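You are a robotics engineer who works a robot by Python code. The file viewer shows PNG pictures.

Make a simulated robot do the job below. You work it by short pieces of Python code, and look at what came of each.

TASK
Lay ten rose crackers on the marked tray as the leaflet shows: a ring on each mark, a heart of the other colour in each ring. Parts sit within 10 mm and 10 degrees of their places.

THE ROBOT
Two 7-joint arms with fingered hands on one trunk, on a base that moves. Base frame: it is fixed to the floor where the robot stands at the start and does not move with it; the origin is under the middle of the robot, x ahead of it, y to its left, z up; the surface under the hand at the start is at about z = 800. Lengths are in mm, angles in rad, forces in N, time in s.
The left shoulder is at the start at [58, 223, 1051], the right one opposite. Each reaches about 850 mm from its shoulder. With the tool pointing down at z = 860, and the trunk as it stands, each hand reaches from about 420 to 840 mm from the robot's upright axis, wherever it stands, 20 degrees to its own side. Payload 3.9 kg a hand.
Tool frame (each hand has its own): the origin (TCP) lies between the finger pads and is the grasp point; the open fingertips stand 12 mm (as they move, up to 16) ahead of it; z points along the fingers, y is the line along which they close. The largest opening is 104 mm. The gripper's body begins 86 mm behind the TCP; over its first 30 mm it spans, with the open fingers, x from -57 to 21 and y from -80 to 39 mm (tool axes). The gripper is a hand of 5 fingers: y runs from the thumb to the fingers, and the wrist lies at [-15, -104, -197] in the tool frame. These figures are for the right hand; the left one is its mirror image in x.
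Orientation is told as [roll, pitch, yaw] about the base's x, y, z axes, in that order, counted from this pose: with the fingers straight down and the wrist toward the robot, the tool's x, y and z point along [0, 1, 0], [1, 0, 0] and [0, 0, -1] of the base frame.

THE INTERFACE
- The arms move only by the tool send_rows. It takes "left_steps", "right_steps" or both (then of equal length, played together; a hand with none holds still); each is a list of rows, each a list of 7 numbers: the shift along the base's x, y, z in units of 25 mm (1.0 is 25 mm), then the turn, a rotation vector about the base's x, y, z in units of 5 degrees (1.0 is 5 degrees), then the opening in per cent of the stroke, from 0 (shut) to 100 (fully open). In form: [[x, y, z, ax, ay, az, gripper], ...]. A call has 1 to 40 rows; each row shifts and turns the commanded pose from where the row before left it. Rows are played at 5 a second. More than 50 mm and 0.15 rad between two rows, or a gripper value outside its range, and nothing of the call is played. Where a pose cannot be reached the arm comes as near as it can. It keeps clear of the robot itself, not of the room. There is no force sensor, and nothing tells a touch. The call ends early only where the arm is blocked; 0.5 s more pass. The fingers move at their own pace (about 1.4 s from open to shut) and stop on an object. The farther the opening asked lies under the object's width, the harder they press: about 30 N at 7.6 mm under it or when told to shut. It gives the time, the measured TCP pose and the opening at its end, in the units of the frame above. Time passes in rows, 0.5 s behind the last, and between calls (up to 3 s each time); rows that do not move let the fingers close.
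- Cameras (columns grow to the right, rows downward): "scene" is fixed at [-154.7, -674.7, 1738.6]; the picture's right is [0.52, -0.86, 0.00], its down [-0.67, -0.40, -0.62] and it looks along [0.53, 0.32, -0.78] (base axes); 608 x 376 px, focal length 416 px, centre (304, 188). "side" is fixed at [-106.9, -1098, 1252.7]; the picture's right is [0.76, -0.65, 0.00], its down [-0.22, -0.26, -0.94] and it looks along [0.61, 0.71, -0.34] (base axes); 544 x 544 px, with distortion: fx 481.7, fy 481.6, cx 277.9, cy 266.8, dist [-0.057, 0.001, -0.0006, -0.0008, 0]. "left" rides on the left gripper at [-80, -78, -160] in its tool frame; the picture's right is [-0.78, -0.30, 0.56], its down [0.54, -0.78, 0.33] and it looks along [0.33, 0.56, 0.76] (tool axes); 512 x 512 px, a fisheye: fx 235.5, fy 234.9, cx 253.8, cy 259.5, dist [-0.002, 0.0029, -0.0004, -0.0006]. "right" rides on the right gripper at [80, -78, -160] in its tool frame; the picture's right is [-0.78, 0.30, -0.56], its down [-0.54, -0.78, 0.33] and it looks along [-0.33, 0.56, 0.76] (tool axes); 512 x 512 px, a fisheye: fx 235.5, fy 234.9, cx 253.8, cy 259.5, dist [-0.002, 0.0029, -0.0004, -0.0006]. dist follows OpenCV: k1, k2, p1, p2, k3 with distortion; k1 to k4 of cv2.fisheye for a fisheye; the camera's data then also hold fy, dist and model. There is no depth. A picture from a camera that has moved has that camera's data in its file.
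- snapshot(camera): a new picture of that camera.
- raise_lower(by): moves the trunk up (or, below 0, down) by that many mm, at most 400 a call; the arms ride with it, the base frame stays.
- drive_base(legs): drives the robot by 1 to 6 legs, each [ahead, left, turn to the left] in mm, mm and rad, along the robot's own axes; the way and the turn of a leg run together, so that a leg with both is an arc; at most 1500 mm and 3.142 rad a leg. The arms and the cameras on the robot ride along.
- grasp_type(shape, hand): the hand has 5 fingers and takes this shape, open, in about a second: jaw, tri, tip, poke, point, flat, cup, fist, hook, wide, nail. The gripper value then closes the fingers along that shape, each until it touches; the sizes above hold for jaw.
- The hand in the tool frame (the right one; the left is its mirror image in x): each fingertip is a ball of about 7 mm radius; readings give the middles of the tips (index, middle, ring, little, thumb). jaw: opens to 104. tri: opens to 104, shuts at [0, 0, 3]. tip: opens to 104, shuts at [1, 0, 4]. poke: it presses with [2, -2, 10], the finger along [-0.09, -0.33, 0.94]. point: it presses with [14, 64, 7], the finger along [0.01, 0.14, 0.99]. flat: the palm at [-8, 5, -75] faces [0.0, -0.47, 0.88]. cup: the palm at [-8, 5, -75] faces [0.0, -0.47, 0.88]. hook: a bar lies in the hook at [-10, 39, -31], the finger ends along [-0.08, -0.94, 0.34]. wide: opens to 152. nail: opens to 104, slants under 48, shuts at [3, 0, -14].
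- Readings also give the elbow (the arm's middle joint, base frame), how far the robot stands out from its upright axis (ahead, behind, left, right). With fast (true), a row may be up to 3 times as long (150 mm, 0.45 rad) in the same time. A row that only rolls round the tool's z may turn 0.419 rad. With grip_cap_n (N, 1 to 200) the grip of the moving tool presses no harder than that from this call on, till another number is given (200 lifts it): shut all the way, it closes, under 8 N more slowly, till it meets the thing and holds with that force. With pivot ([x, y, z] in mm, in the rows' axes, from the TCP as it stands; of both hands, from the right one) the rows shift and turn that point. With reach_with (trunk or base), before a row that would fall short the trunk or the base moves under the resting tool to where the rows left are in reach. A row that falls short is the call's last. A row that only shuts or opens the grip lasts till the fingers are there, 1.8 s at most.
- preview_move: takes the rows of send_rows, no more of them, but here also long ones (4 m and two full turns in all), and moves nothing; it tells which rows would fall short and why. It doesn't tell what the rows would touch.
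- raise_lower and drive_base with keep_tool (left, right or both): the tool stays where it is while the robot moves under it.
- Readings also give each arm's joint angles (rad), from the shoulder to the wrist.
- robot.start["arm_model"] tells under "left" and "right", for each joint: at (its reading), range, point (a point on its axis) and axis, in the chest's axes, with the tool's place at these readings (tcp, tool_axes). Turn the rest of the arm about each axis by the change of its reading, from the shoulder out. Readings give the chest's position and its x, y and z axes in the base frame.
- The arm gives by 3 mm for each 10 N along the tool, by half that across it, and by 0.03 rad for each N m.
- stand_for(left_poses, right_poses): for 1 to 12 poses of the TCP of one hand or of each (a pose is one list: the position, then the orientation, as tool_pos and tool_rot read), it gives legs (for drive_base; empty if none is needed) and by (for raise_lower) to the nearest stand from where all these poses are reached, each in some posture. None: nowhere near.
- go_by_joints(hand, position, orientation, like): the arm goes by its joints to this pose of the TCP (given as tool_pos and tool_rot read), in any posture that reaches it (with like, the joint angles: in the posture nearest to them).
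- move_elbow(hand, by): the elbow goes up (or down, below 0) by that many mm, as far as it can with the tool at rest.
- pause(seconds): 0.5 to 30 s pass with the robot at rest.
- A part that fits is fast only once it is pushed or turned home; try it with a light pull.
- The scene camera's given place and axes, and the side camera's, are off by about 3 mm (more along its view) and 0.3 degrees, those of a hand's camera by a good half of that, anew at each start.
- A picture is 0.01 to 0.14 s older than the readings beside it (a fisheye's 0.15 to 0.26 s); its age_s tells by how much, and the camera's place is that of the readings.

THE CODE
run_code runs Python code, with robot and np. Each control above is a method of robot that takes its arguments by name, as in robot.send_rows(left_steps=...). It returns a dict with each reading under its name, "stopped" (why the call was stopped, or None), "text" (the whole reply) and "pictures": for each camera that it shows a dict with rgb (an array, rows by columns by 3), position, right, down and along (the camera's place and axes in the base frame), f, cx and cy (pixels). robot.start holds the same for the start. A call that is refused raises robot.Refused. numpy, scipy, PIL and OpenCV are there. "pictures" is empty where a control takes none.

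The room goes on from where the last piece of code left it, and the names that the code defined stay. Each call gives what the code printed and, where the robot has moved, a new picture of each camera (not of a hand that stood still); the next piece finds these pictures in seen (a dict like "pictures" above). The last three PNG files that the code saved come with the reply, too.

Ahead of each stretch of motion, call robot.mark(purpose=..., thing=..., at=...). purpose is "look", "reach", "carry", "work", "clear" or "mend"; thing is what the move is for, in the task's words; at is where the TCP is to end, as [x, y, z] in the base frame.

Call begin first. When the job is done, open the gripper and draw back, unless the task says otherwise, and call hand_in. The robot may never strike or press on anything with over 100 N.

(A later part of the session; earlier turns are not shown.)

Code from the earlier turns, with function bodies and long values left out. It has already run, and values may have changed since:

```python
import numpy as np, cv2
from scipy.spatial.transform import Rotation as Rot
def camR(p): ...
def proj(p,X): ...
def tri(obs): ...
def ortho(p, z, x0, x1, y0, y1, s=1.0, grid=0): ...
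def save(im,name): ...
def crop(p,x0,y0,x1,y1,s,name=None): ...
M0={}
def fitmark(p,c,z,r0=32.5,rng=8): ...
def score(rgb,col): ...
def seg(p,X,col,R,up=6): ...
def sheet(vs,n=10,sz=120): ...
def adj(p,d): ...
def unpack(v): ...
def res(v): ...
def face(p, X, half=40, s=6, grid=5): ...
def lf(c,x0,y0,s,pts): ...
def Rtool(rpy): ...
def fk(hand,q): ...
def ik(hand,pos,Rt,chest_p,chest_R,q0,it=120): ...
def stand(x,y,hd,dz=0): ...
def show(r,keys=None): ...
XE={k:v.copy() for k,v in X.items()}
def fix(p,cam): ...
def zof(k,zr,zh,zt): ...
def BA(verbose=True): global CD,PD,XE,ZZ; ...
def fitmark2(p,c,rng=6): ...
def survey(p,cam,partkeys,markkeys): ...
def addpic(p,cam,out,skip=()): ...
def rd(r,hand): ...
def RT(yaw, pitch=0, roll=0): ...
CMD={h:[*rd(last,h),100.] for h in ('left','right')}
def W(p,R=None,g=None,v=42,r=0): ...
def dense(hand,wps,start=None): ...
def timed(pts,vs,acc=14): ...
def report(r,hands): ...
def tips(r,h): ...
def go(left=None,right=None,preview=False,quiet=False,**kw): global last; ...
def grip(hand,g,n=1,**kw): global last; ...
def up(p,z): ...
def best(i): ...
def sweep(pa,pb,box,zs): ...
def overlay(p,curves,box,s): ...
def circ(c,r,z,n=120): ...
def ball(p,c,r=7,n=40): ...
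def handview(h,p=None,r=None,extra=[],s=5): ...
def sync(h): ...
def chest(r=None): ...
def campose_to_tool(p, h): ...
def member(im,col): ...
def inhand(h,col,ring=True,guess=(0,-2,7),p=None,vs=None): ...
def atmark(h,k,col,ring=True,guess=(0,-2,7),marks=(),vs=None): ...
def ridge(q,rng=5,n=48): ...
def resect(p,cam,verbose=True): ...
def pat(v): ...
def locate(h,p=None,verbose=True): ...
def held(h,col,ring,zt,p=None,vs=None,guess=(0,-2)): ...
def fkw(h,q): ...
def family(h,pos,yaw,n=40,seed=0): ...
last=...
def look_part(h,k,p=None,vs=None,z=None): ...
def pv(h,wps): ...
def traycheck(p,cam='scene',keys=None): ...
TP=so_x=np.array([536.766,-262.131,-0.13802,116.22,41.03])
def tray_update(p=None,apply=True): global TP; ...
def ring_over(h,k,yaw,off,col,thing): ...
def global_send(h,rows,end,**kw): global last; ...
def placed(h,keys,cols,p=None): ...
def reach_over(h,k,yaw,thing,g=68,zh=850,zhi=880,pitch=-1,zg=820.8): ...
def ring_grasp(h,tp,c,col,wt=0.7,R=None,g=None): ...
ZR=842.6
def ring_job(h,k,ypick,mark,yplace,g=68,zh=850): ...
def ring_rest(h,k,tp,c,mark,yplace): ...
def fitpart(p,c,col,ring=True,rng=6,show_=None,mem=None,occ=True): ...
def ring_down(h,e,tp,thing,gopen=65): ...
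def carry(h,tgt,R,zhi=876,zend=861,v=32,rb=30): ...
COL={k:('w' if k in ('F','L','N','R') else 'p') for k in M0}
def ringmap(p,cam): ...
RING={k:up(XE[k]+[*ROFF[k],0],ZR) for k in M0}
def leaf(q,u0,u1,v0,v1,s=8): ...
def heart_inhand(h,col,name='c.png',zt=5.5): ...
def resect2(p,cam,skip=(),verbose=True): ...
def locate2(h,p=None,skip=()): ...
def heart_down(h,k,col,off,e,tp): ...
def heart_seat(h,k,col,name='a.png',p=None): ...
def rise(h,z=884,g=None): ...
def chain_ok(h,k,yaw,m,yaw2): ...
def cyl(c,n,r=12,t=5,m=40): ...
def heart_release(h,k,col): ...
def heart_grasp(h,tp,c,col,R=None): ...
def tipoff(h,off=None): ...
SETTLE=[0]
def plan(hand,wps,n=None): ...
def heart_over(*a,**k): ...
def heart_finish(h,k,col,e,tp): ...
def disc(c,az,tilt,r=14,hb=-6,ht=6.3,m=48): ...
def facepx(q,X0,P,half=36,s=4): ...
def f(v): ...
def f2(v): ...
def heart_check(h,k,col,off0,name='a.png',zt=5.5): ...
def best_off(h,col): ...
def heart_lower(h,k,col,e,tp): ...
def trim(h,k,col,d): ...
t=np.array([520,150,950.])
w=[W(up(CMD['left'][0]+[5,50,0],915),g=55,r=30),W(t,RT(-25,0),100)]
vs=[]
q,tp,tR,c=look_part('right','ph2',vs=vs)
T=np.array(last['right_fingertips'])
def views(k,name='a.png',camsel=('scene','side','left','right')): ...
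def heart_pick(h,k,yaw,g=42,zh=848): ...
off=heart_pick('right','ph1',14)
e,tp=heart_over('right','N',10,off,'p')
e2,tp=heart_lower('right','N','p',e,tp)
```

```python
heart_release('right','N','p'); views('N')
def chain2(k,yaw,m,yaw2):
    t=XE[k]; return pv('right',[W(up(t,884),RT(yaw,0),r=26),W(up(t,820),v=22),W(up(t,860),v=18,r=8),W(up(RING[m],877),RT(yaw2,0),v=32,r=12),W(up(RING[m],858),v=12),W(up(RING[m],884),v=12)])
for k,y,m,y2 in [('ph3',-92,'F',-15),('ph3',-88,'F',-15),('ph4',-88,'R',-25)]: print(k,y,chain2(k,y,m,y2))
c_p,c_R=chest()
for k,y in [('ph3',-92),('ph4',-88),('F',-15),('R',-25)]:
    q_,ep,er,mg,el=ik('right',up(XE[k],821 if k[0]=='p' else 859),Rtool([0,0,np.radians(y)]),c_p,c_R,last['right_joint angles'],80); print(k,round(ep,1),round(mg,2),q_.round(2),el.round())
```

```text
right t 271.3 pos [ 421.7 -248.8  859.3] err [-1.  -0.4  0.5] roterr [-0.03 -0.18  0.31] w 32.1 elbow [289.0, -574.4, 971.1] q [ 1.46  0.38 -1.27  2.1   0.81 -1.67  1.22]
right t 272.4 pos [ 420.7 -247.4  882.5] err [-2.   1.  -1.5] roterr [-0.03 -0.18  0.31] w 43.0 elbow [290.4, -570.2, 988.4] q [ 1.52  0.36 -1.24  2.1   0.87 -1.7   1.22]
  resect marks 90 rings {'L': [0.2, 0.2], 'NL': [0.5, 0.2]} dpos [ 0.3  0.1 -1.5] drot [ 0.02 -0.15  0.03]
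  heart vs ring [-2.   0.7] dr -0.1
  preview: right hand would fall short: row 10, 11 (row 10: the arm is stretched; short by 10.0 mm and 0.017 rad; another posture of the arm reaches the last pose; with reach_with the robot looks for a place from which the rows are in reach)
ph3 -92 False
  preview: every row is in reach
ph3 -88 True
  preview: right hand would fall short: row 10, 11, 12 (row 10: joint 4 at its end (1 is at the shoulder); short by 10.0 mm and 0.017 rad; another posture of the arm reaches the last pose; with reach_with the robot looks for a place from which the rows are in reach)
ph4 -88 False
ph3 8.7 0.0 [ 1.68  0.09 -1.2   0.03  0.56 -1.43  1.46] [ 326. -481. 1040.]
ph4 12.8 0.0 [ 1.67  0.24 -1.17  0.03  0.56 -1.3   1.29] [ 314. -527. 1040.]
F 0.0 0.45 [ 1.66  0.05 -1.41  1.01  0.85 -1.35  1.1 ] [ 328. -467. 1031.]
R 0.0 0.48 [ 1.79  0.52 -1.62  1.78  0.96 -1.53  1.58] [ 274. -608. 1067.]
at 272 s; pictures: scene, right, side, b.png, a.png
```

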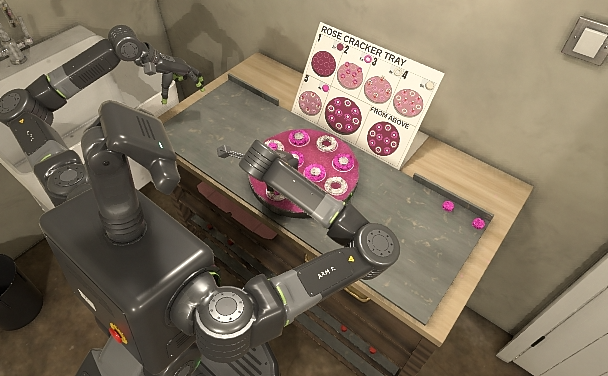

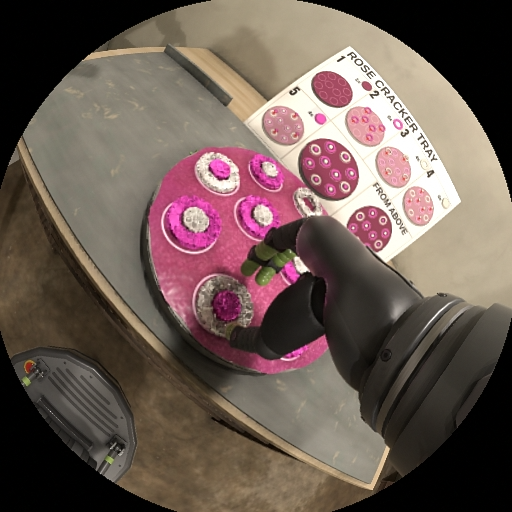

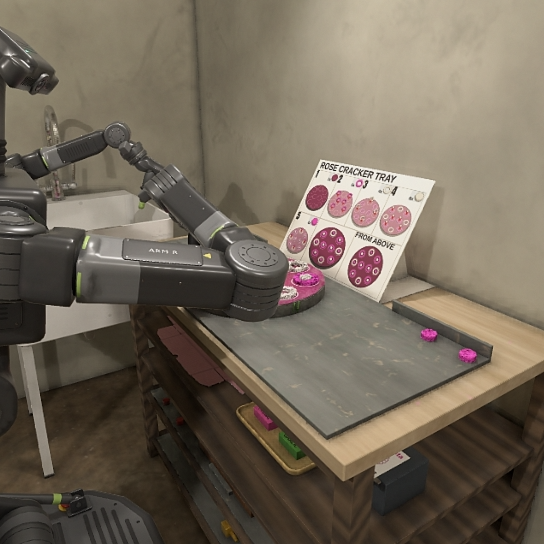

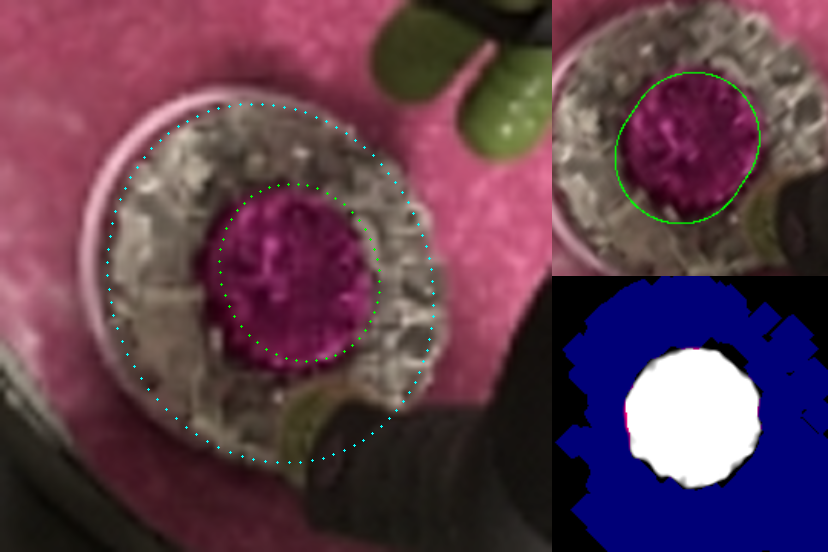

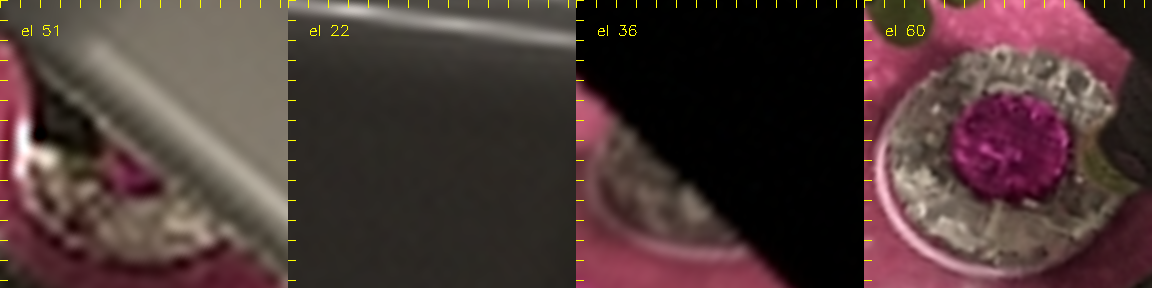

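```python
robot.mark(purpose='reach',thing='pink heart',at=up(XE['ph3'],820.5).round(1).tolist())
h0=last['robot x, y, heading']; r=robot.drive_base(legs=[[40,-60,0]]); last=r; show(r,['stopped','tool_pos','tool_rot','robot','chest pos'])
for h in ('left','right'):
    p,R=rd(r,h); dyaw=(R*CMD[h][1].inv()).as_rotvec()[2]
    CMD[h][0]=np.array([p[0],p[1],CMD[h][0][2]]); CMD[h][1]=Rot.from_euler('z',dyaw-(np.radians(0.25) if h=='right' else 0))*CMD[h][1]; print(h,np.degrees(dyaw))
for k,y,m,y2 in [('ph3',-94,'F',-15),('ph4',-92,'R',-25)]: print(k,y,chain2(k,y,m,y2))
c_p,c_R=chest()
for k,y in [('ph3',-94),('ph4',-92),('F',-15),('R',-25)]:
    q_,ep,er,mg,el=ik('right',up(XE[k],821 if k[0]=='p' else 859),Rtool([0,0,np.radians(y)]),c_p,c_R,last['right_joint angles'],80); print(k,round(ep,1),round(mg,2),q_.round(2),el.round())
```

```text
stopped None
left_tool_pos [554.2, 84.1, 948.1]
left_tool_rot [-0.002, 0.006, -0.439]
right_tool_pos [454.8, -314.2, 882.9]
right_tool_rot [0.001, 0.0, 0.178]
robot x, y, heading [13.5, -263.5, -0.146]
chest position [30.8, -265.6, 1057.7]
left -0.15250292207552293
right 0.19864873677457962
  preview: every row is in reach
ph3 -94 True
  preview: every row is in reach
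ph4 -92 True
ph3 0.0 0.26 [ 1.67  0.35 -1.53  0.77  0.9  -1.75  1.87] [ 335. -626. 1030.]
ph4 0.0 0.34 [ 1.62  0.5  -1.41  0.78  0.79 -1.67  1.7 ] [ 309. -670. 1022.]
F 0.0 0.36 [ 1.7  -0.05 -1.49  1.08  0.88 -1.42  1.27] [ 365. -502. 1041.]
R 0.0 0.44 [ 1.89  0.36 -1.73  1.84  1.05 -1.57  1.8 ] [ 330. -630. 1096.]
at 274 s; pictures: scene, right, left, side
```

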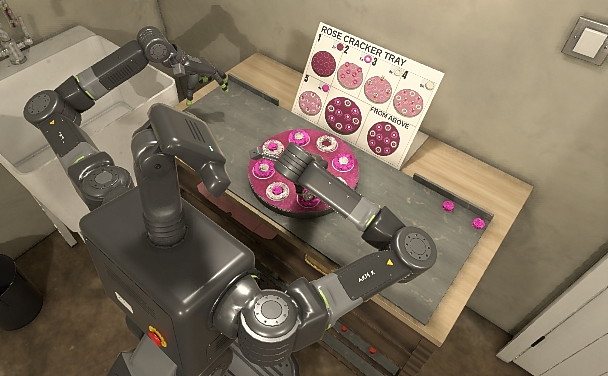

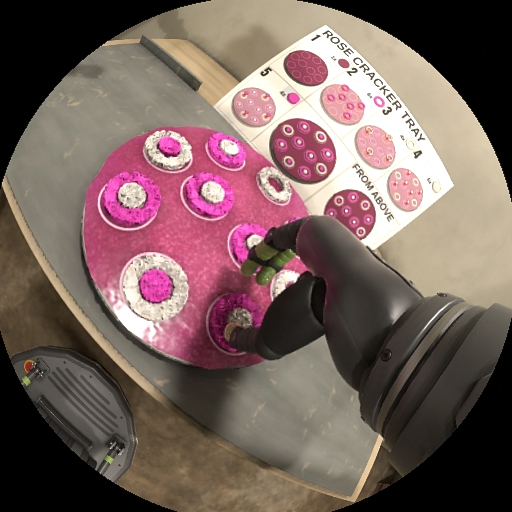

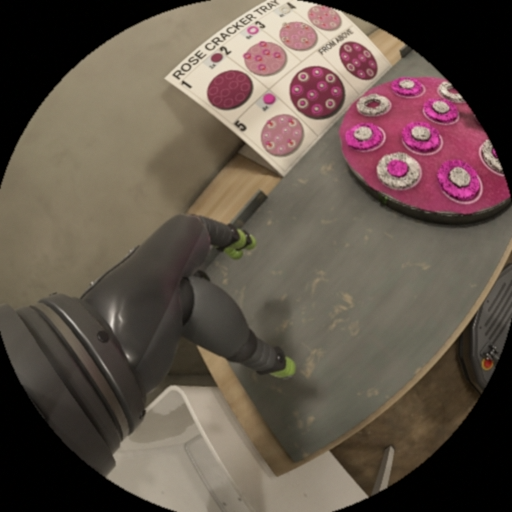

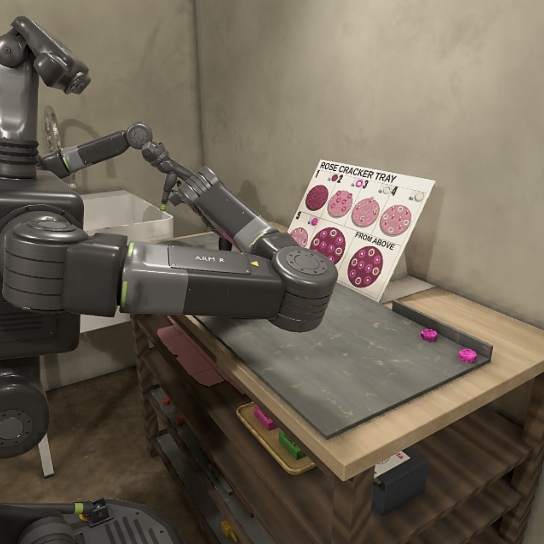

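```python
SETTLE[0]=1
try: q,tp,tR,c=reach_over('right','ph3',-94,'pink heart',g=42,zh=856,zhi=884,pitch=0)
finally: SETTLE[0]=0
save(ortho(q,809.3,580,720,-800,-600,4,20),'b.png')
```

```text
preview: every row is in reach
right t 278.4 pos [ 636.5 -667.6  855.8] err [-1.7  0.1 -0.2] roterr [-0.03  0.35 -0.02] w 43.7 elbow [334.2, -627.2, 1041.7] q [ 1.69  0.35 -1.44  0.78  0.84 -1.82  1.83]
few mark points 0
  tcp [ 636.2 -667.8  855.3] cmd [ 638.2 -667.7  856. ] ph3 [ 636.6 -666.6  816.2] vs map [-1.6  1.1  0. ] dr -0.8
at 278 s; pictures: scene, right, side, a.png, b.png
```

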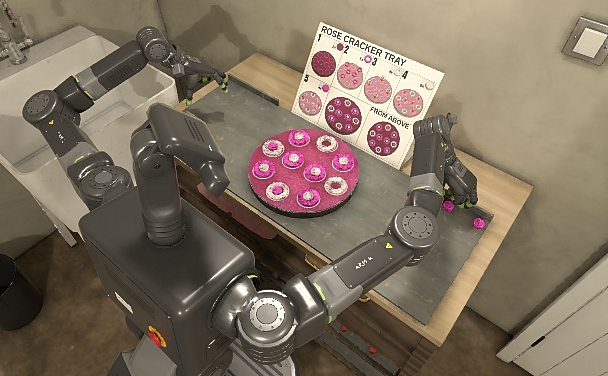

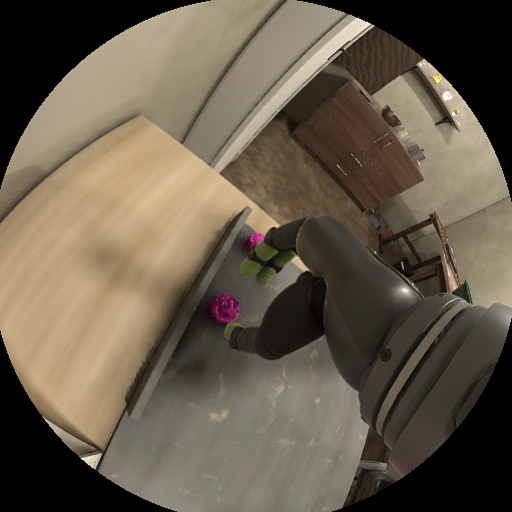

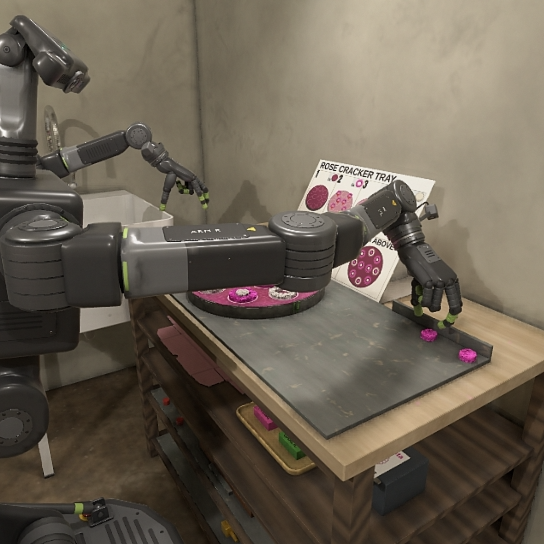

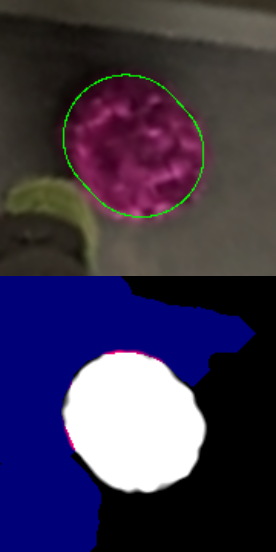

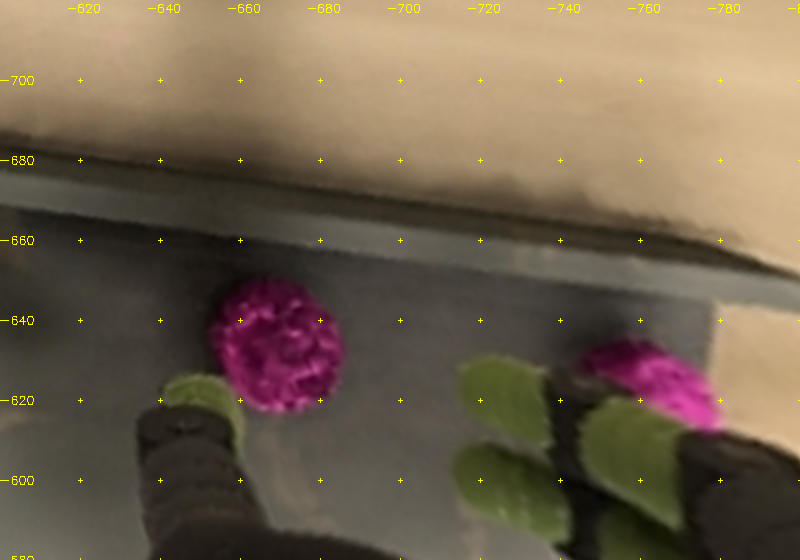

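```python
def _ho(h,k,yaw,off,col,zend=868,pitch=0,lifted=False,v=26,zl=846):
    R=RT(yaw,pitch); t=RING[k]-R.apply([off[0],off[1],0]); p=CMD[h][0]; zhi=877
    ss=np.linspace(0,1,200); P_=p[None,:2]+ss[:,None]*(t-p)[None,:2]; s0=ss[np.argmax(np.linalg.norm(P_-TP[:2],axis=1)<215)]
    Rm=Rot.from_rotvec(s0*(R*CMD[h][1].inv()).as_rotvec())*CMD[h][1]
    w=[W(p+[0,0,3],v=2.5),W(up(p,zl),v=11,r=8),W(up(p+s0*(t-p),zhi),Rm,v=v,r=20),W(up(t,zhi),R,v=v,r=9),W(up(t,zend),v=9)]
    if not pv(h,w+[W(up(t,858))]): raise RuntimeError('not in reach')
    assert len(plan(h,w)[0])<=40,len(plan(h,w)[0])
    robot.mark(purpose='carry',thing={'p':'pink heart','w':'white heart'}[col],at=up(t,859).round(1).tolist())
    r=go(**{h:w}); print(r[h+'_fingertips'])
    return heart_check(h,k,col,tipoff(h))
off=heart_grasp('right',tp,c,'p')
T=np.array(last['right_fingertips']); assert 35.5<T[:2,1].mean()-T[4,1]<41,'odd span'
off=best_off('right','p')
e,tp=heart_over('right','F',-15,off,'p',zl=860,v=30)
e2,tp=heart_lower('right','F','p',e,tp)
```

```text
right t 279.5 pos [ 635.9 -665.7  820.4] err [-2.7  0.9  0.1] roterr [-0.34  0.08  0.15] w 43.9 elbow [333.4, -628.1, 1023.3] q [ 1.63  0.35 -1.44  0.78  0.82 -1.78  1.86]
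right t 281.3 pos [ 636.5 -666.1  820.6] err [-2.1  0.5  0.3] roterr [0.12 0.05 0.21] w 21.2 elbow [333.4, -628.1, 1023.3] q [ 1.63  0.35 -1.44  0.78  0.82 -1.78  1.86]
[[8.2, 15.2, 3.8], [-9.4, 13.3, 4.3], [-25.0, -6.8, -58.8], [-36.7, -7.9, -64.5], [0.5, -24.1, 2.7]]
  in hand [ 0.  -2.4  5.5] dr -0.7
  offset used [-0.3 -2.8] span 38.4
  offset used [-0.3 -2.8] span 38.4
  in hand [ 0.1 -2.6  5.5] dr -0.6
  preview: every row is in reach
right t 286.8 pos [ 655.6 -273.5  867.8] err [-2.6  0.4 -0.2] roterr [ 0.06 -0.01  0.22] w 21.5 elbow [362.9, -497.6, 1047.6] q [ 1.72 -0.05 -1.48  1.07  0.9  -1.42  1.26]
[[8.8, 14.9, 3.8], [-8.3, 13.2, 4.0], [-24.9, -6.1, -60.0], [-35.9, -6.9, -66.9], [1.5, -23.0, 2.6]]
  offset used [ 0.1 -2.5] span 37.0
  resect marks 71 rings {'FL': [0.5, 0.1], 'iL': [-0.9, -0.5], 'iR': [-0.7, 0.1]} dpos [ 0.7 -0.5 -0.8] drot [-0.   -0.03  0.03]
  tcp [ 657.9 -273.2  867. ] cmd [ 658.2 -273.9  868. ] in hand [ 0.9 -2.5  5.5] dr -0.3 to go [-0.  -1.3]
  offset used [ 0.1 -2.5] span 37.0
right t 287.6 pos [ 657.1 -273.7  859. ] err [-1.1  0.8 -0.7] roterr [ 0.14 -0.15  0.22] w 21.6 elbow [361.2, -503.2, 1042.7] q [ 1.71 -0.05 -1.49  1.07  0.89 -1.41  1.27]
  resect marks 73 rings {'FL': [0.5, -0.1], 'iL': [-0.9, -0.6], 'iR': [-0.7, 0.0], 'R': [0.2, -9.0]} dpos [-1.2  1.8  1.2] drot [0.1  0.07 0.03]
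  tcp [ 657.6 -272.9  860. ] cmd [ 658.2 -274.5  859.7] in hand [ 0.6 -2.7  5.5] dr -0.5 to go [ 0.5 -1.4]
at 288 s; pictures: scene, right, side, c.png, a.png
```

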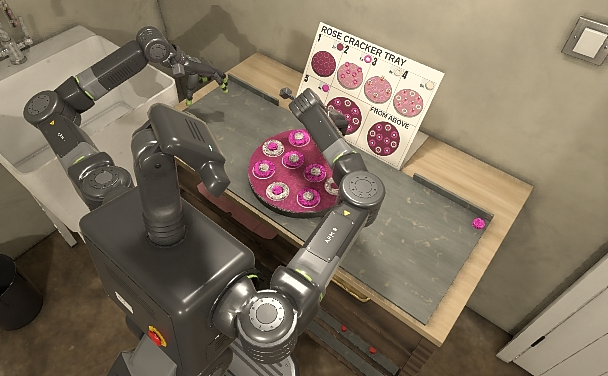

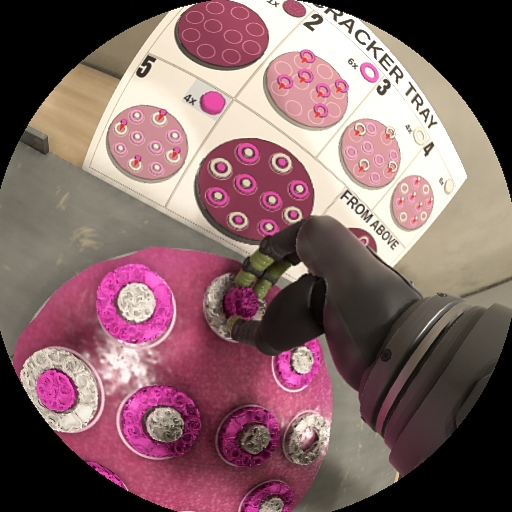

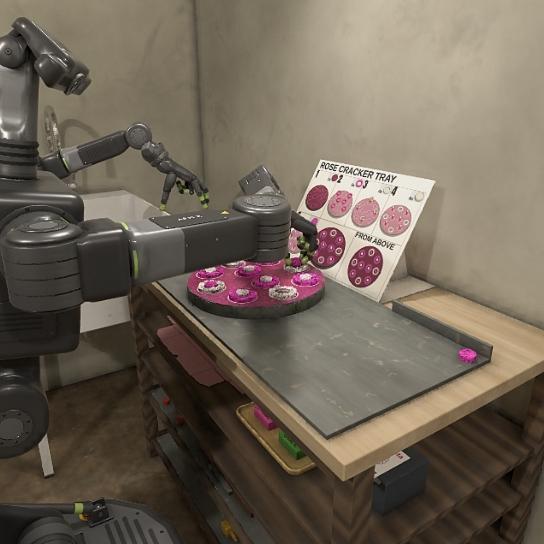

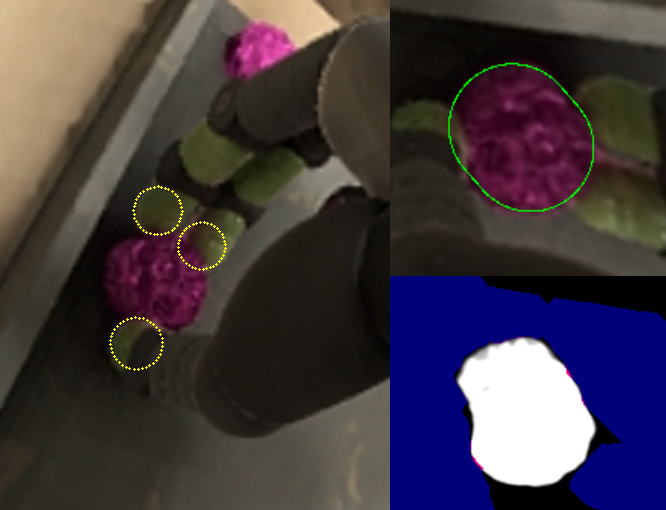

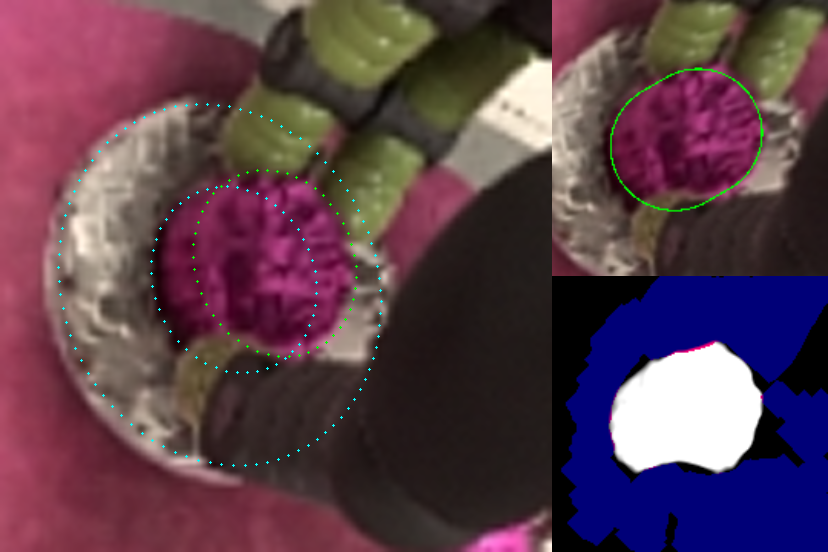

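```python
e2,tp=trim('right','F','p',[0.3,-1.0,-0.6])
assert np.linalg.norm(e2)<1.9
heart_release('right','F','p'); views('F')
```

```text
right t 287.9 pos [ 656.7 -273.7  859. ] err [-1.8  1.8 -0.1] roterr [ 0.14 -0.15  0.22] w 21.6 elbow [361.2, -503.2, 1042.7] q [ 1.71 -0.05 -1.49  1.07  0.89 -1.41  1.27]
  offset used [ 0.1 -2.5] span 37.0
  resect marks 72 rings {'FL': [0.6, -0.1], 'iL': [-0.8, -0.5], 'iR': [-0.7, 0.1]} dpos [-0.   1.1 -0.4] drot [ 0.04  0.05 -0.06]
  tcp [ 658.5 -273.5  858.4] cmd [ 658.5 -275.5  859.1] in hand [ 0.5 -2.6  5.5] dr -0.4 to go [-0.5 -0.7]
right t 289.4 pos [ 656.  -273.1  860.6] err [-2.5  2.4  1.5] roterr [ 0.03 -0.13  0.22] w 35.5 elbow [362.7, -505.4, 1042.8] q [ 1.71 -0.05 -1.49  1.07  0.89 -1.41  1.27]
right t 290.7 pos [ 657.5 -274.   884.3] err [-1.   1.5  0.3] roterr [ 0.03 -0.13  0.22] w 41.2 elbow [364.6, -503.6, 1052.1] q [ 1.74 -0.05 -1.46  1.07  0.91 -1.44  1.24]
  resect marks 79 rings {'FL': [0.7, 0.2], 'iL': [-0.8, -0.6], 'iR': [-0.6, 0.0]} dpos [ 0.4  0.5 -3.2] drot [ 0.04  0.02 -0.02]
  heart vs ring [ 4.3 -2.1] dr -0.7
at 291 s; pictures: scene, right, side, b.png, a.png
```

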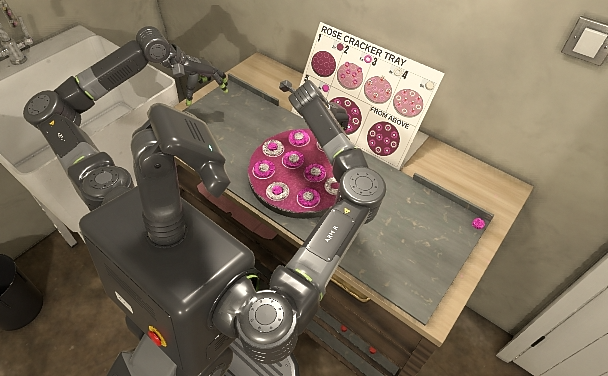

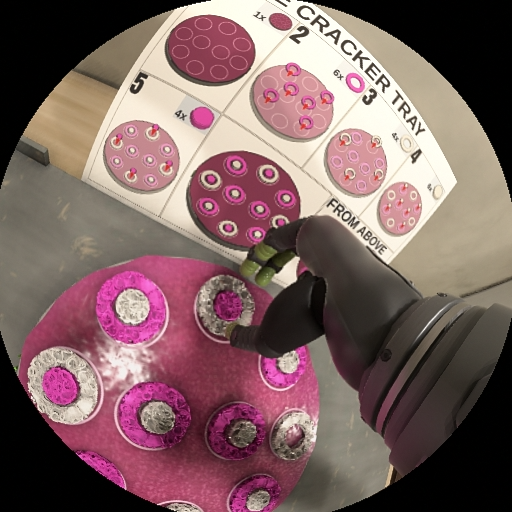

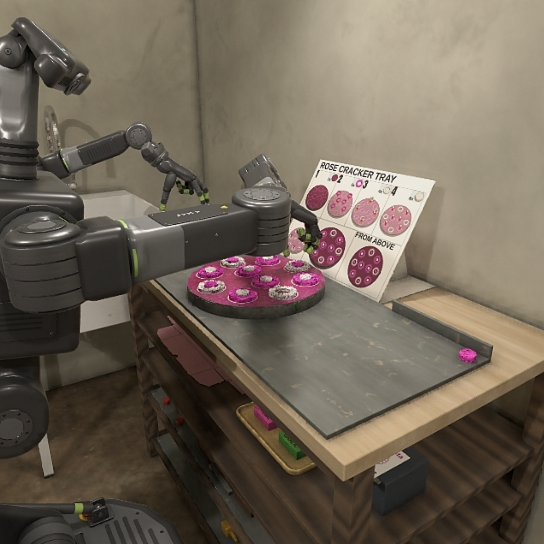

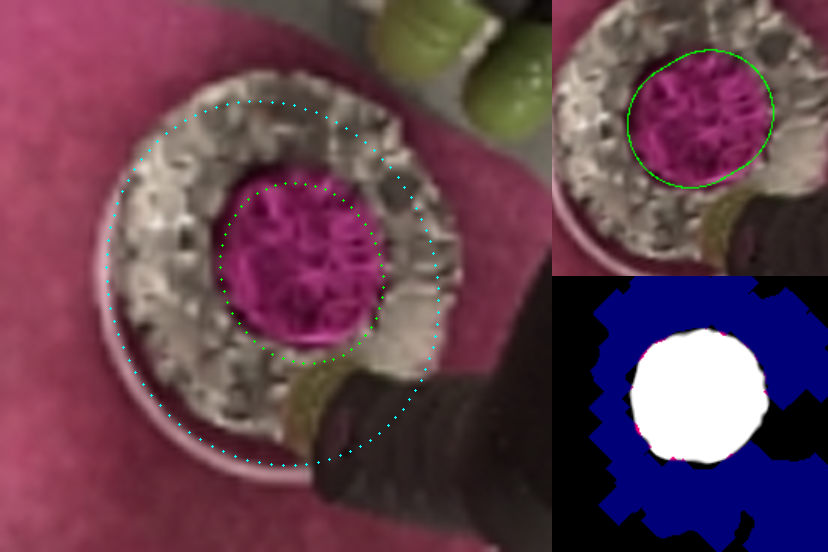

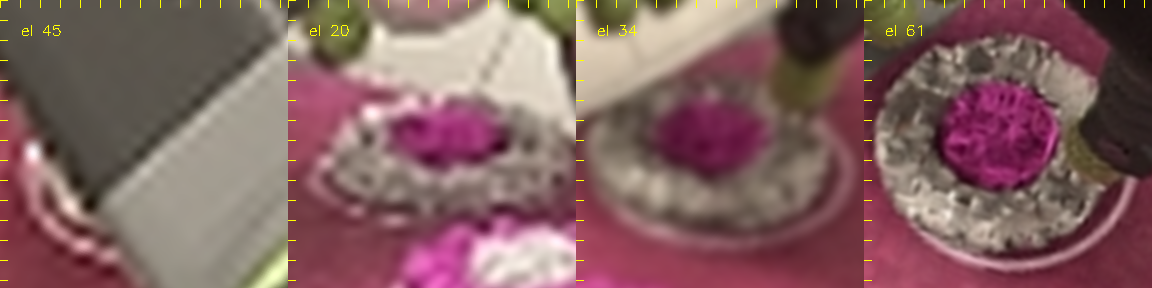

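```python
RING['F']=RING['F']+[4.2,-1.6,0]
CMD['right'][0]=CMD['right'][0]+[-1.2,0.9,0]
SETTLE[0]=1
try: q,tp,tR,c=reach_over('right','ph4',-93,'pink heart',g=41,zh=856,zhi=884,pitch=0)
finally: SETTLE[0]=0
save(ortho(q,809.3,570,710,-860,-660,4,20),'b.png')
ps=robot.snapshot(camera='scene')['pictures']['scene']; print('R ring in scene',(fitpart(fix(ps,'scene'),RING['R'],'w',rng=3,occ=False)[0]-RING['R']).round(1))
```

```text
preview: every row is in reach
right t 294.9 pos [ 620.8 -756.2  856.9] err [-2.3  0.4  0.9] roterr [0.06 0.11 0.07] w 41.6 elbow [305.0, -673.2, 1039.6] q [ 1.7   0.51 -1.44  0.79  0.83 -1.73  1.69]
few mark points 0
  tcp [ 621.5 -757.   857.1] cmd [ 623.1 -756.6  856. ] ph4 [ 621.2 -755.1  816.2] vs map [-1.8  1.4  0. ] dr -0.8
R ring in scene [-0.4 -0.6  0. ]
at 295 s; pictures: scene, right, side, a.png, b.png
```

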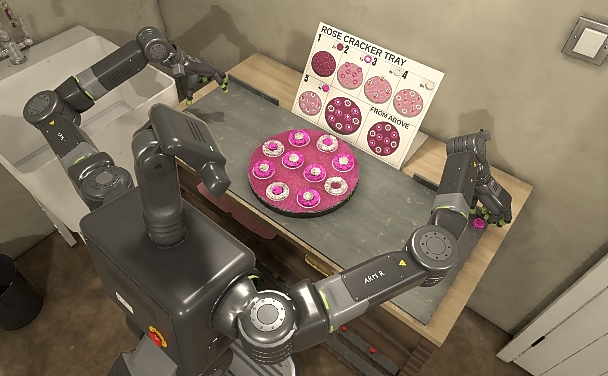

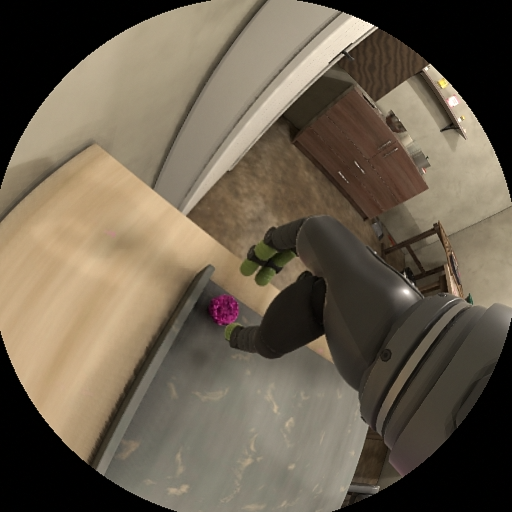

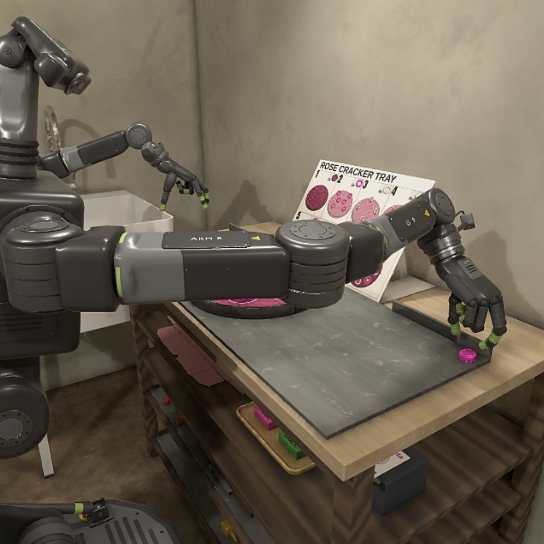

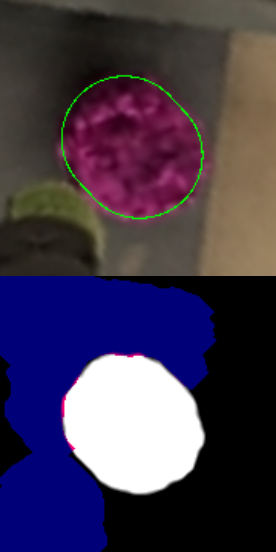

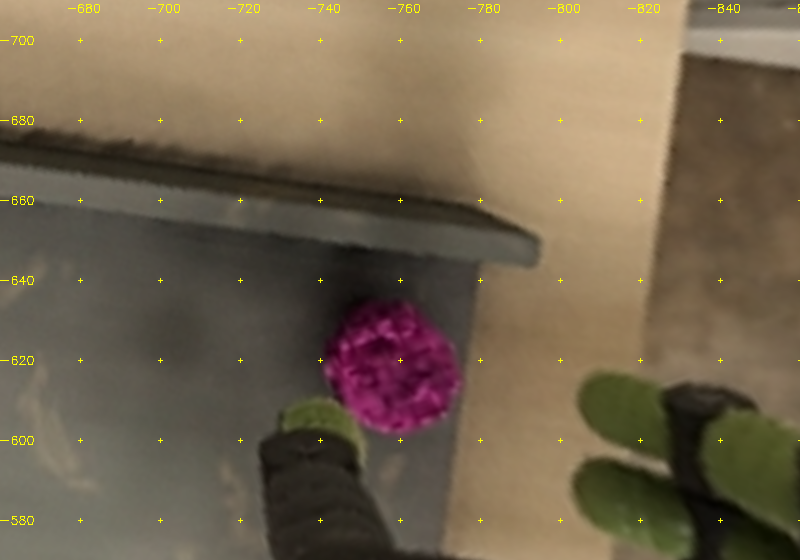

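```python
ZH=860.0
off=heart_grasp('right',tp,c,'p')
T=np.array(last['right_fingertips']); assert 35.5<T[:2,1].mean()-T[4,1]<41,'odd span'
off=best_off('right','p')
e,tp=heart_over('right','R',-15,off,'p',zl=860,v=30)
e2,tp=heart_lower('right','R','p',e,tp)
```

```text
right t 296.0 pos [ 622.2 -754.5  820.4] err [-0.8  0.4  1.3] roterr [0.06 0.05 0.07] w 42.0 elbow [307.6, -672.6, 1027.0] q [ 1.66  0.5  -1.48  0.78  0.85 -1.66  1.74]
right t 298.0 pos [ 622.5 -754.3  819.8] err [-0.5  0.6  0.7] roterr [ 0.05 -0.17  0.18] w 20.6 elbow [309.9, -672.4, 1025.9] q [ 1.66  0.5  -1.48  0.78  0.85 -1.66  1.74]
[[8.0, 15.1, 4.4], [-7.9, 15.1, 4.4], [-25.3, -6.1, -60.0], [-36.1, -7.4, -66.8], [-0.7, -22.0, 2.8]]
  in hand [-0.7 -1.5  5.5] dr -0.6
  offset used [ 0.  -1.5] span 37.1
  offset used [ 0.  -1.5] span 37.1
  in hand [-0.7 -1.5  5.5] dr -0.6
  preview: every row is in reach
right t 303.5 pos [ 522.8 -373.6  867.1] err [-1.8  1.4 -0.9] roterr [-0.04  0.07  0.28] w 20.1 elbow [322.3, -648.6, 1037.7] q [ 1.69  0.42 -1.47  1.89  0.9  -1.65  1.52]
[[9.1, 16.2, 3.8], [-7.9, 15.1, 4.4], [-25.2, -5.3, -61.3], [-37.1, -6.9, -66.6], [-0.7, -22.0, 2.8]]
  offset used [ 0.3 -1.2] span 37.6
  resect marks 153 rings {'FL': [0.2, -0.1], 'F': [1.5, 0.3], 'FR': [0.6, 0.3], 'iL': [-0.2, 0.1], 'iR': [0.1, -0.1], 'NR': [-0.1, 0.4]} dpos [ 0.8 -0.1 -0.7] drot [ 0.06  0.05 -0.17]
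  tcp [ 523.  -374.2  865.6] cmd [ 524.6 -375.   868. ] in hand [ 0.4 -1.3  5.5] dr -0.1 to go [ 1.1 -1.6]
  offset used [ 0.3 -1.2] span 37.6
right t 304.2 pos [ 522.6 -375.6  862. ] err [-2.6  0.1  0.1] roterr [-0.04  0.07  0.28] w 20.1 elbow [319.0, -650.7, 1033.4] q [ 1.68  0.42 -1.47  1.89  0.89 -1.64  1.52]
  resect marks 151 rings {'FL': [0.3, -0.1], 'F': [1.6, 0.3], 'FR': [0.7, 0.2], 'iL': [-0.1, 0.1], 'iR': [0.2, -0.2], 'NR': [-0.2, 0.3]} dpos [-0.  -1.1  1.9] drot [-0.01  0.07 -0.1 ]
  tcp [ 523.2 -375.5  862.9] cmd [ 525.2 -375.7  861.9] in hand [ 0.3 -1.6  5.5] dr 0.0 to go [ 1.2 -0.2]
at 304 s; pictures: scene, right, side, c.png, a.png
```

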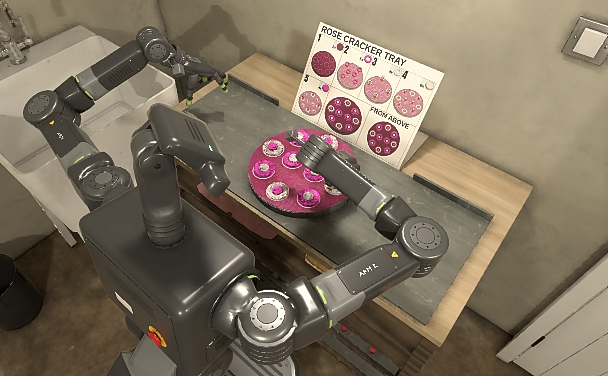

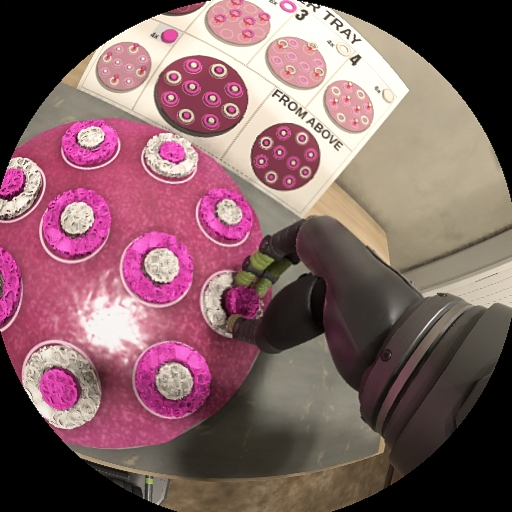

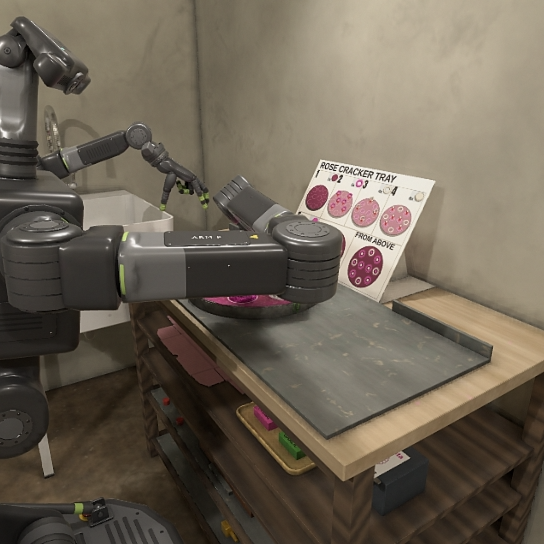

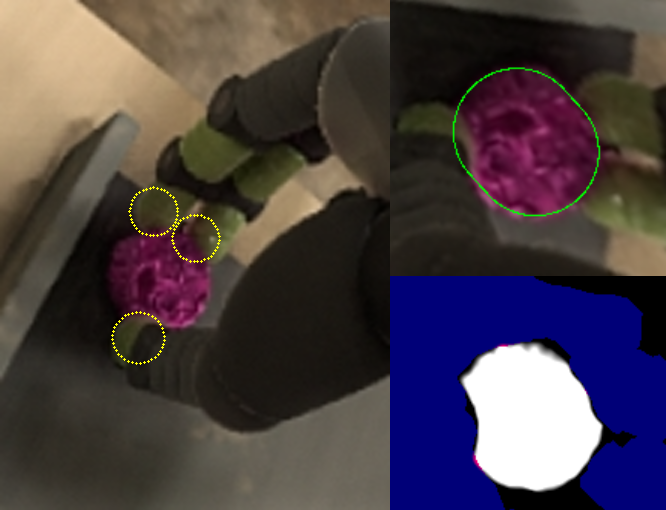

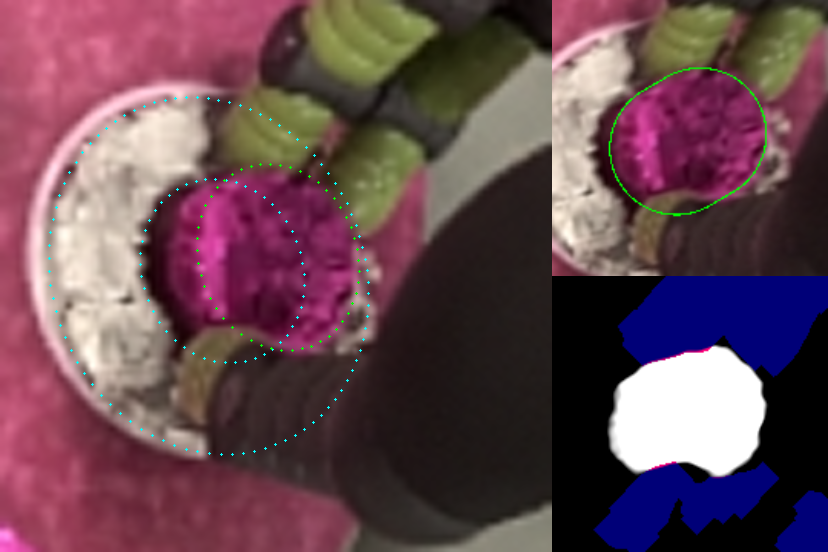

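```python
e2,tp=trim('right','R','p',[0.3,-0.1,-2.2])
assert np.linalg.norm(e2)<2.0
heart_release('right','R','p'); views('R')
```

```text
right t 304.9 pos [ 523.  -376.4  859.4] err [-2.5 -0.6 -0.3] roterr [0.01 0.06 0.16] w 20.1 elbow [322.5, -653.7, 1032.8] q [ 1.67  0.43 -1.48  1.89  0.89 -1.64  1.52]
  offset used [ 0.3 -1.2] span 37.6
  resect marks 156 rings {'FL': [0.1, -0.2], 'F': [1.5, 0.3], 'FR': [0.7, 0.3], 'iL': [-0.1, 0.1], 'iR': [0.1, -0.1], 'NR': [-0.1, 0.4]} dpos [-0.1  0.  -1. ] drot [-0.02  0.12 -0.04]
  tcp [ 523.4 -376.5  858.6] cmd [ 525.5 -375.8  859.7] in hand [ 0.2 -1.2  5.5] dr -0.1 to go [0.7 0.8]
right t 306.5 pos [ 523.1 -376.   859.5] err [-2.4 -0.2 -0.2] roterr [0.03 0.11 0.33] w 32.9 elbow [321.2, -652.1, 1031.9] q [ 1.67  0.43 -1.48  1.89  0.89 -1.64  1.52]
right t 307.5 pos [ 522.1 -376.5  884.1] err [-3.4 -0.7  0.1] roterr [0.   0.   0.33] w 40.1 elbow [322.9, -654.6, 1045.7] q [ 1.72  0.43 -1.45  1.89  0.94 -1.66  1.51]
  resect marks 154 rings {'FL': [0.1, -0.1], 'F': [1.1, 0.3], 'FR': [0.4, 0.3], 'iL': [-0.3, 0.0], 'iR': [0.1, -0.0], 'NR': [-0.0, 0.5]} dpos [ 2.2 -0.3 -3.2] drot [ 0.04  0.07 -0.11]
  heart vs ring [ 0.6 -0.4] dr -1.1
at 307 s; pictures: scene, right, side, b.png, a.png
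```

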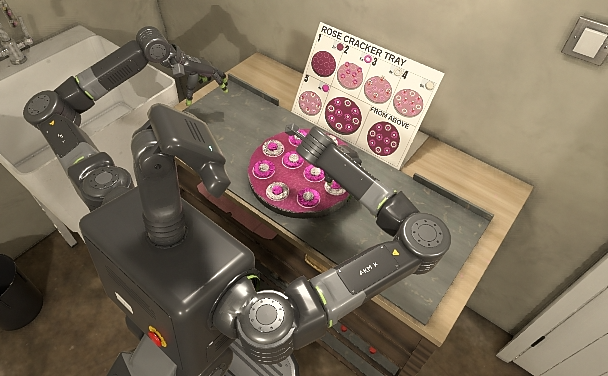

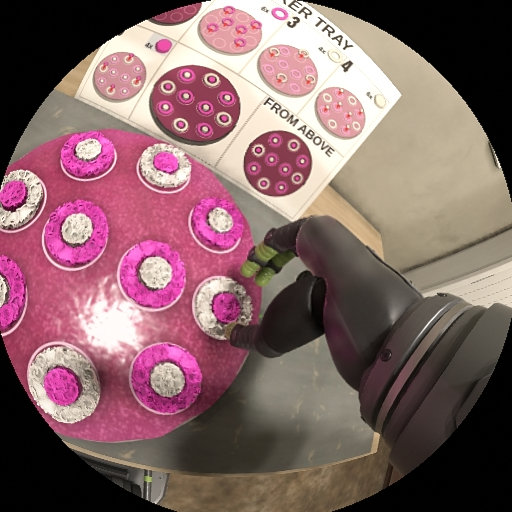

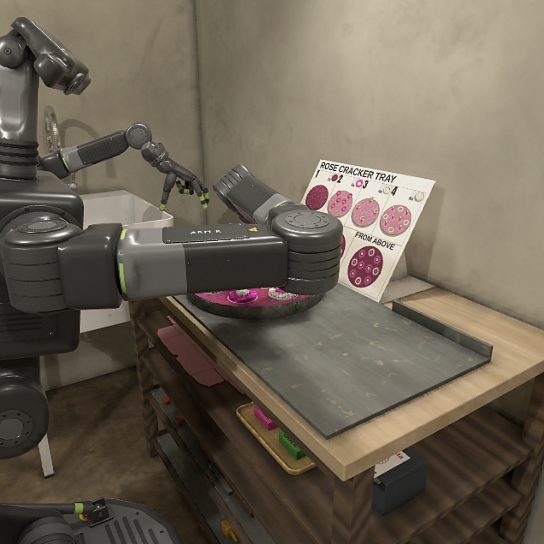

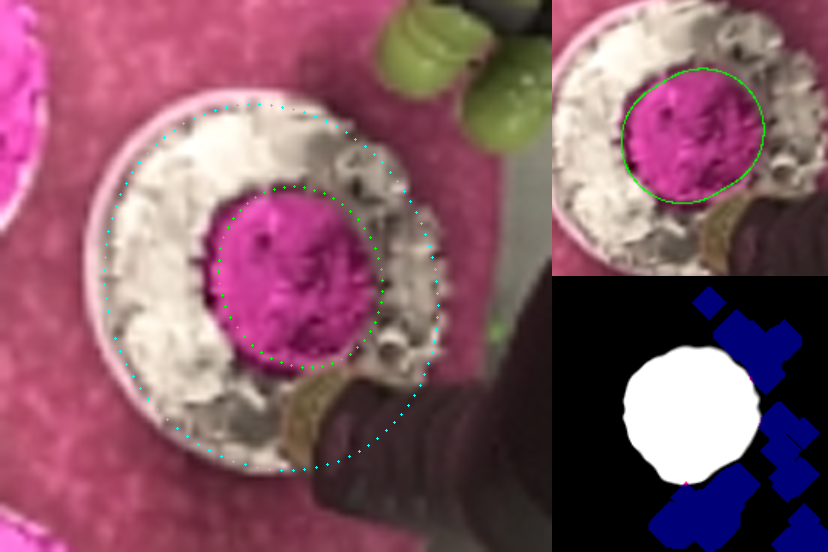

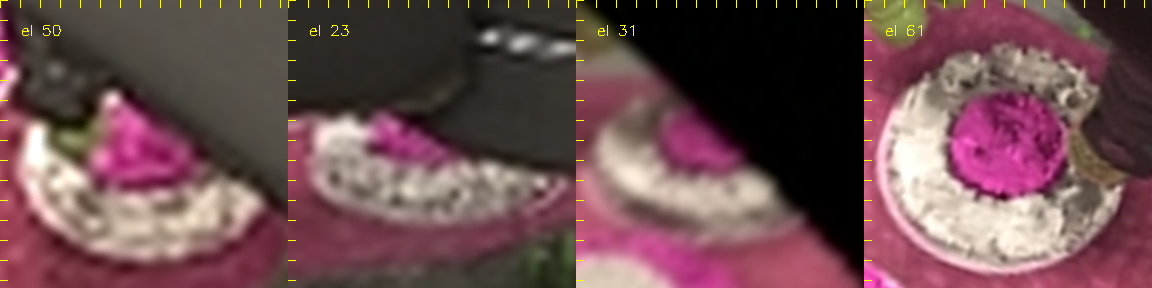

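```python
t=np.array([500,-620,975.]); robot.mark(purpose='clear',thing='right hand',at=t.tolist())
w=[W(up(CMD['right'][0]+[-3,-45,0],925),g=55,r=30),W(t,RT(10,0),100)]
assert pv('right',w); SETTLE[0]=2; go(right=w); SETTLE[0]=0
SF={c:robot.snapshot(camera=c)['pictures'][c] for c in ('scene','side','left','right')}
QF={c:(fix(SF[c],c) if c in('scene','side') else resect2(SF[c],c)) for c in SF}
for cam in ('scene','right','left'):
    print(cam)
    for k in M0:
        uv=proj(QF[cam],circ(XE[k],34,ZR,16))
        if cam!='scene' and np.linalg.norm(uv-[254,259],axis=1).max()>250: continue
        cr,_=fitpart(QF[cam],RING[k],COL[k],rng=3,occ=False)
        print('  ',k,'ring off mark',(cr-XE[k])[:2].round(1),'%.1f'%np.linalg.norm((cr-XE[k])[:2]))
save(np.hstack([ortho(QF[c],846,365,715,-435,-85,1.8) for c in ('scene','right')]),'a.png')
ks=list(M0)
save(np.vstack([np.hstack([face(QF[c],up(RING[k],846),36,3) for k in kk]) for c in ('side','right','left') for kk in (ks[:5],ks[5:])]),'b.png')
```

```text
preview: every row is in reach
right t 309.9 pos [ 496.4 -620.4  973.6] err [-3.6 -0.4 -1.4] roterr [ 0.06 -0.34  0.31] w 103.7 elbow [150.0, -798.4, 1063.4] q [ 1.78  1.12 -1.22  1.84  1.44 -1.34  0.41]
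  resect marks 45 rings {'FL': [0.8, -0.8], 'L': [0.3, -1.0], 'iL': [-0.3, -1.4], 'NL': [-0.1, -1.0]} dpos [ 0.3 -1.  -0.7] drot [ 0.27 -0.15  0.11]
  resect marks 77 rings {'F': [0.4, 0.8], 'FR': [0.1, 1.7], 'iR': [-0.0, 1.0], 'R': [0.3, -0.7]} dpos [0.4 0.2 0.4] drot [ 0.07  0.1  -0.03]
scene
   FL ring off mark [1.8 2.7] 3.2
   F ring off mark [4.6 1.3] 4.8
   FR ring off mark [3.8 0.4] 3.8
   L ring off mark [1.3 3.1] 3.4
   iL ring off mark [ 3.3 -1.2] 3.5
   iR ring off mark [1.7 0.1] 1.7
   R ring off mark [-2.9 -0.5] 2.9
   NL ring off mark [4.1 0.6] 4.2
   N ring off mark [-2.4 -1.8] 3.0
   NR ring off mark [1.7 1. ] 2.0
right
   F ring off mark [4.4 1.6] 4.7
   FR ring off mark [4. 1.] 4.1
   iR ring off mark [1.1 0.6] 1.2
   R ring off mark [-2.  -0.3] 2.0
left
   FL ring off mark [2.8 2.1] 3.5
   F ring off mark [ 5.9 -0.9] 6.0
   FR ring off mark [3.5 0. ] 3.5
   L ring off mark [0.6 1.2] 1.4
   iL ring off mark [ 3.  -2.8] 4.1
   NL ring off mark [ 3.8 -1.1] 3.9
at 310 s; pictures: scene, right, side, a.png, b.png
```

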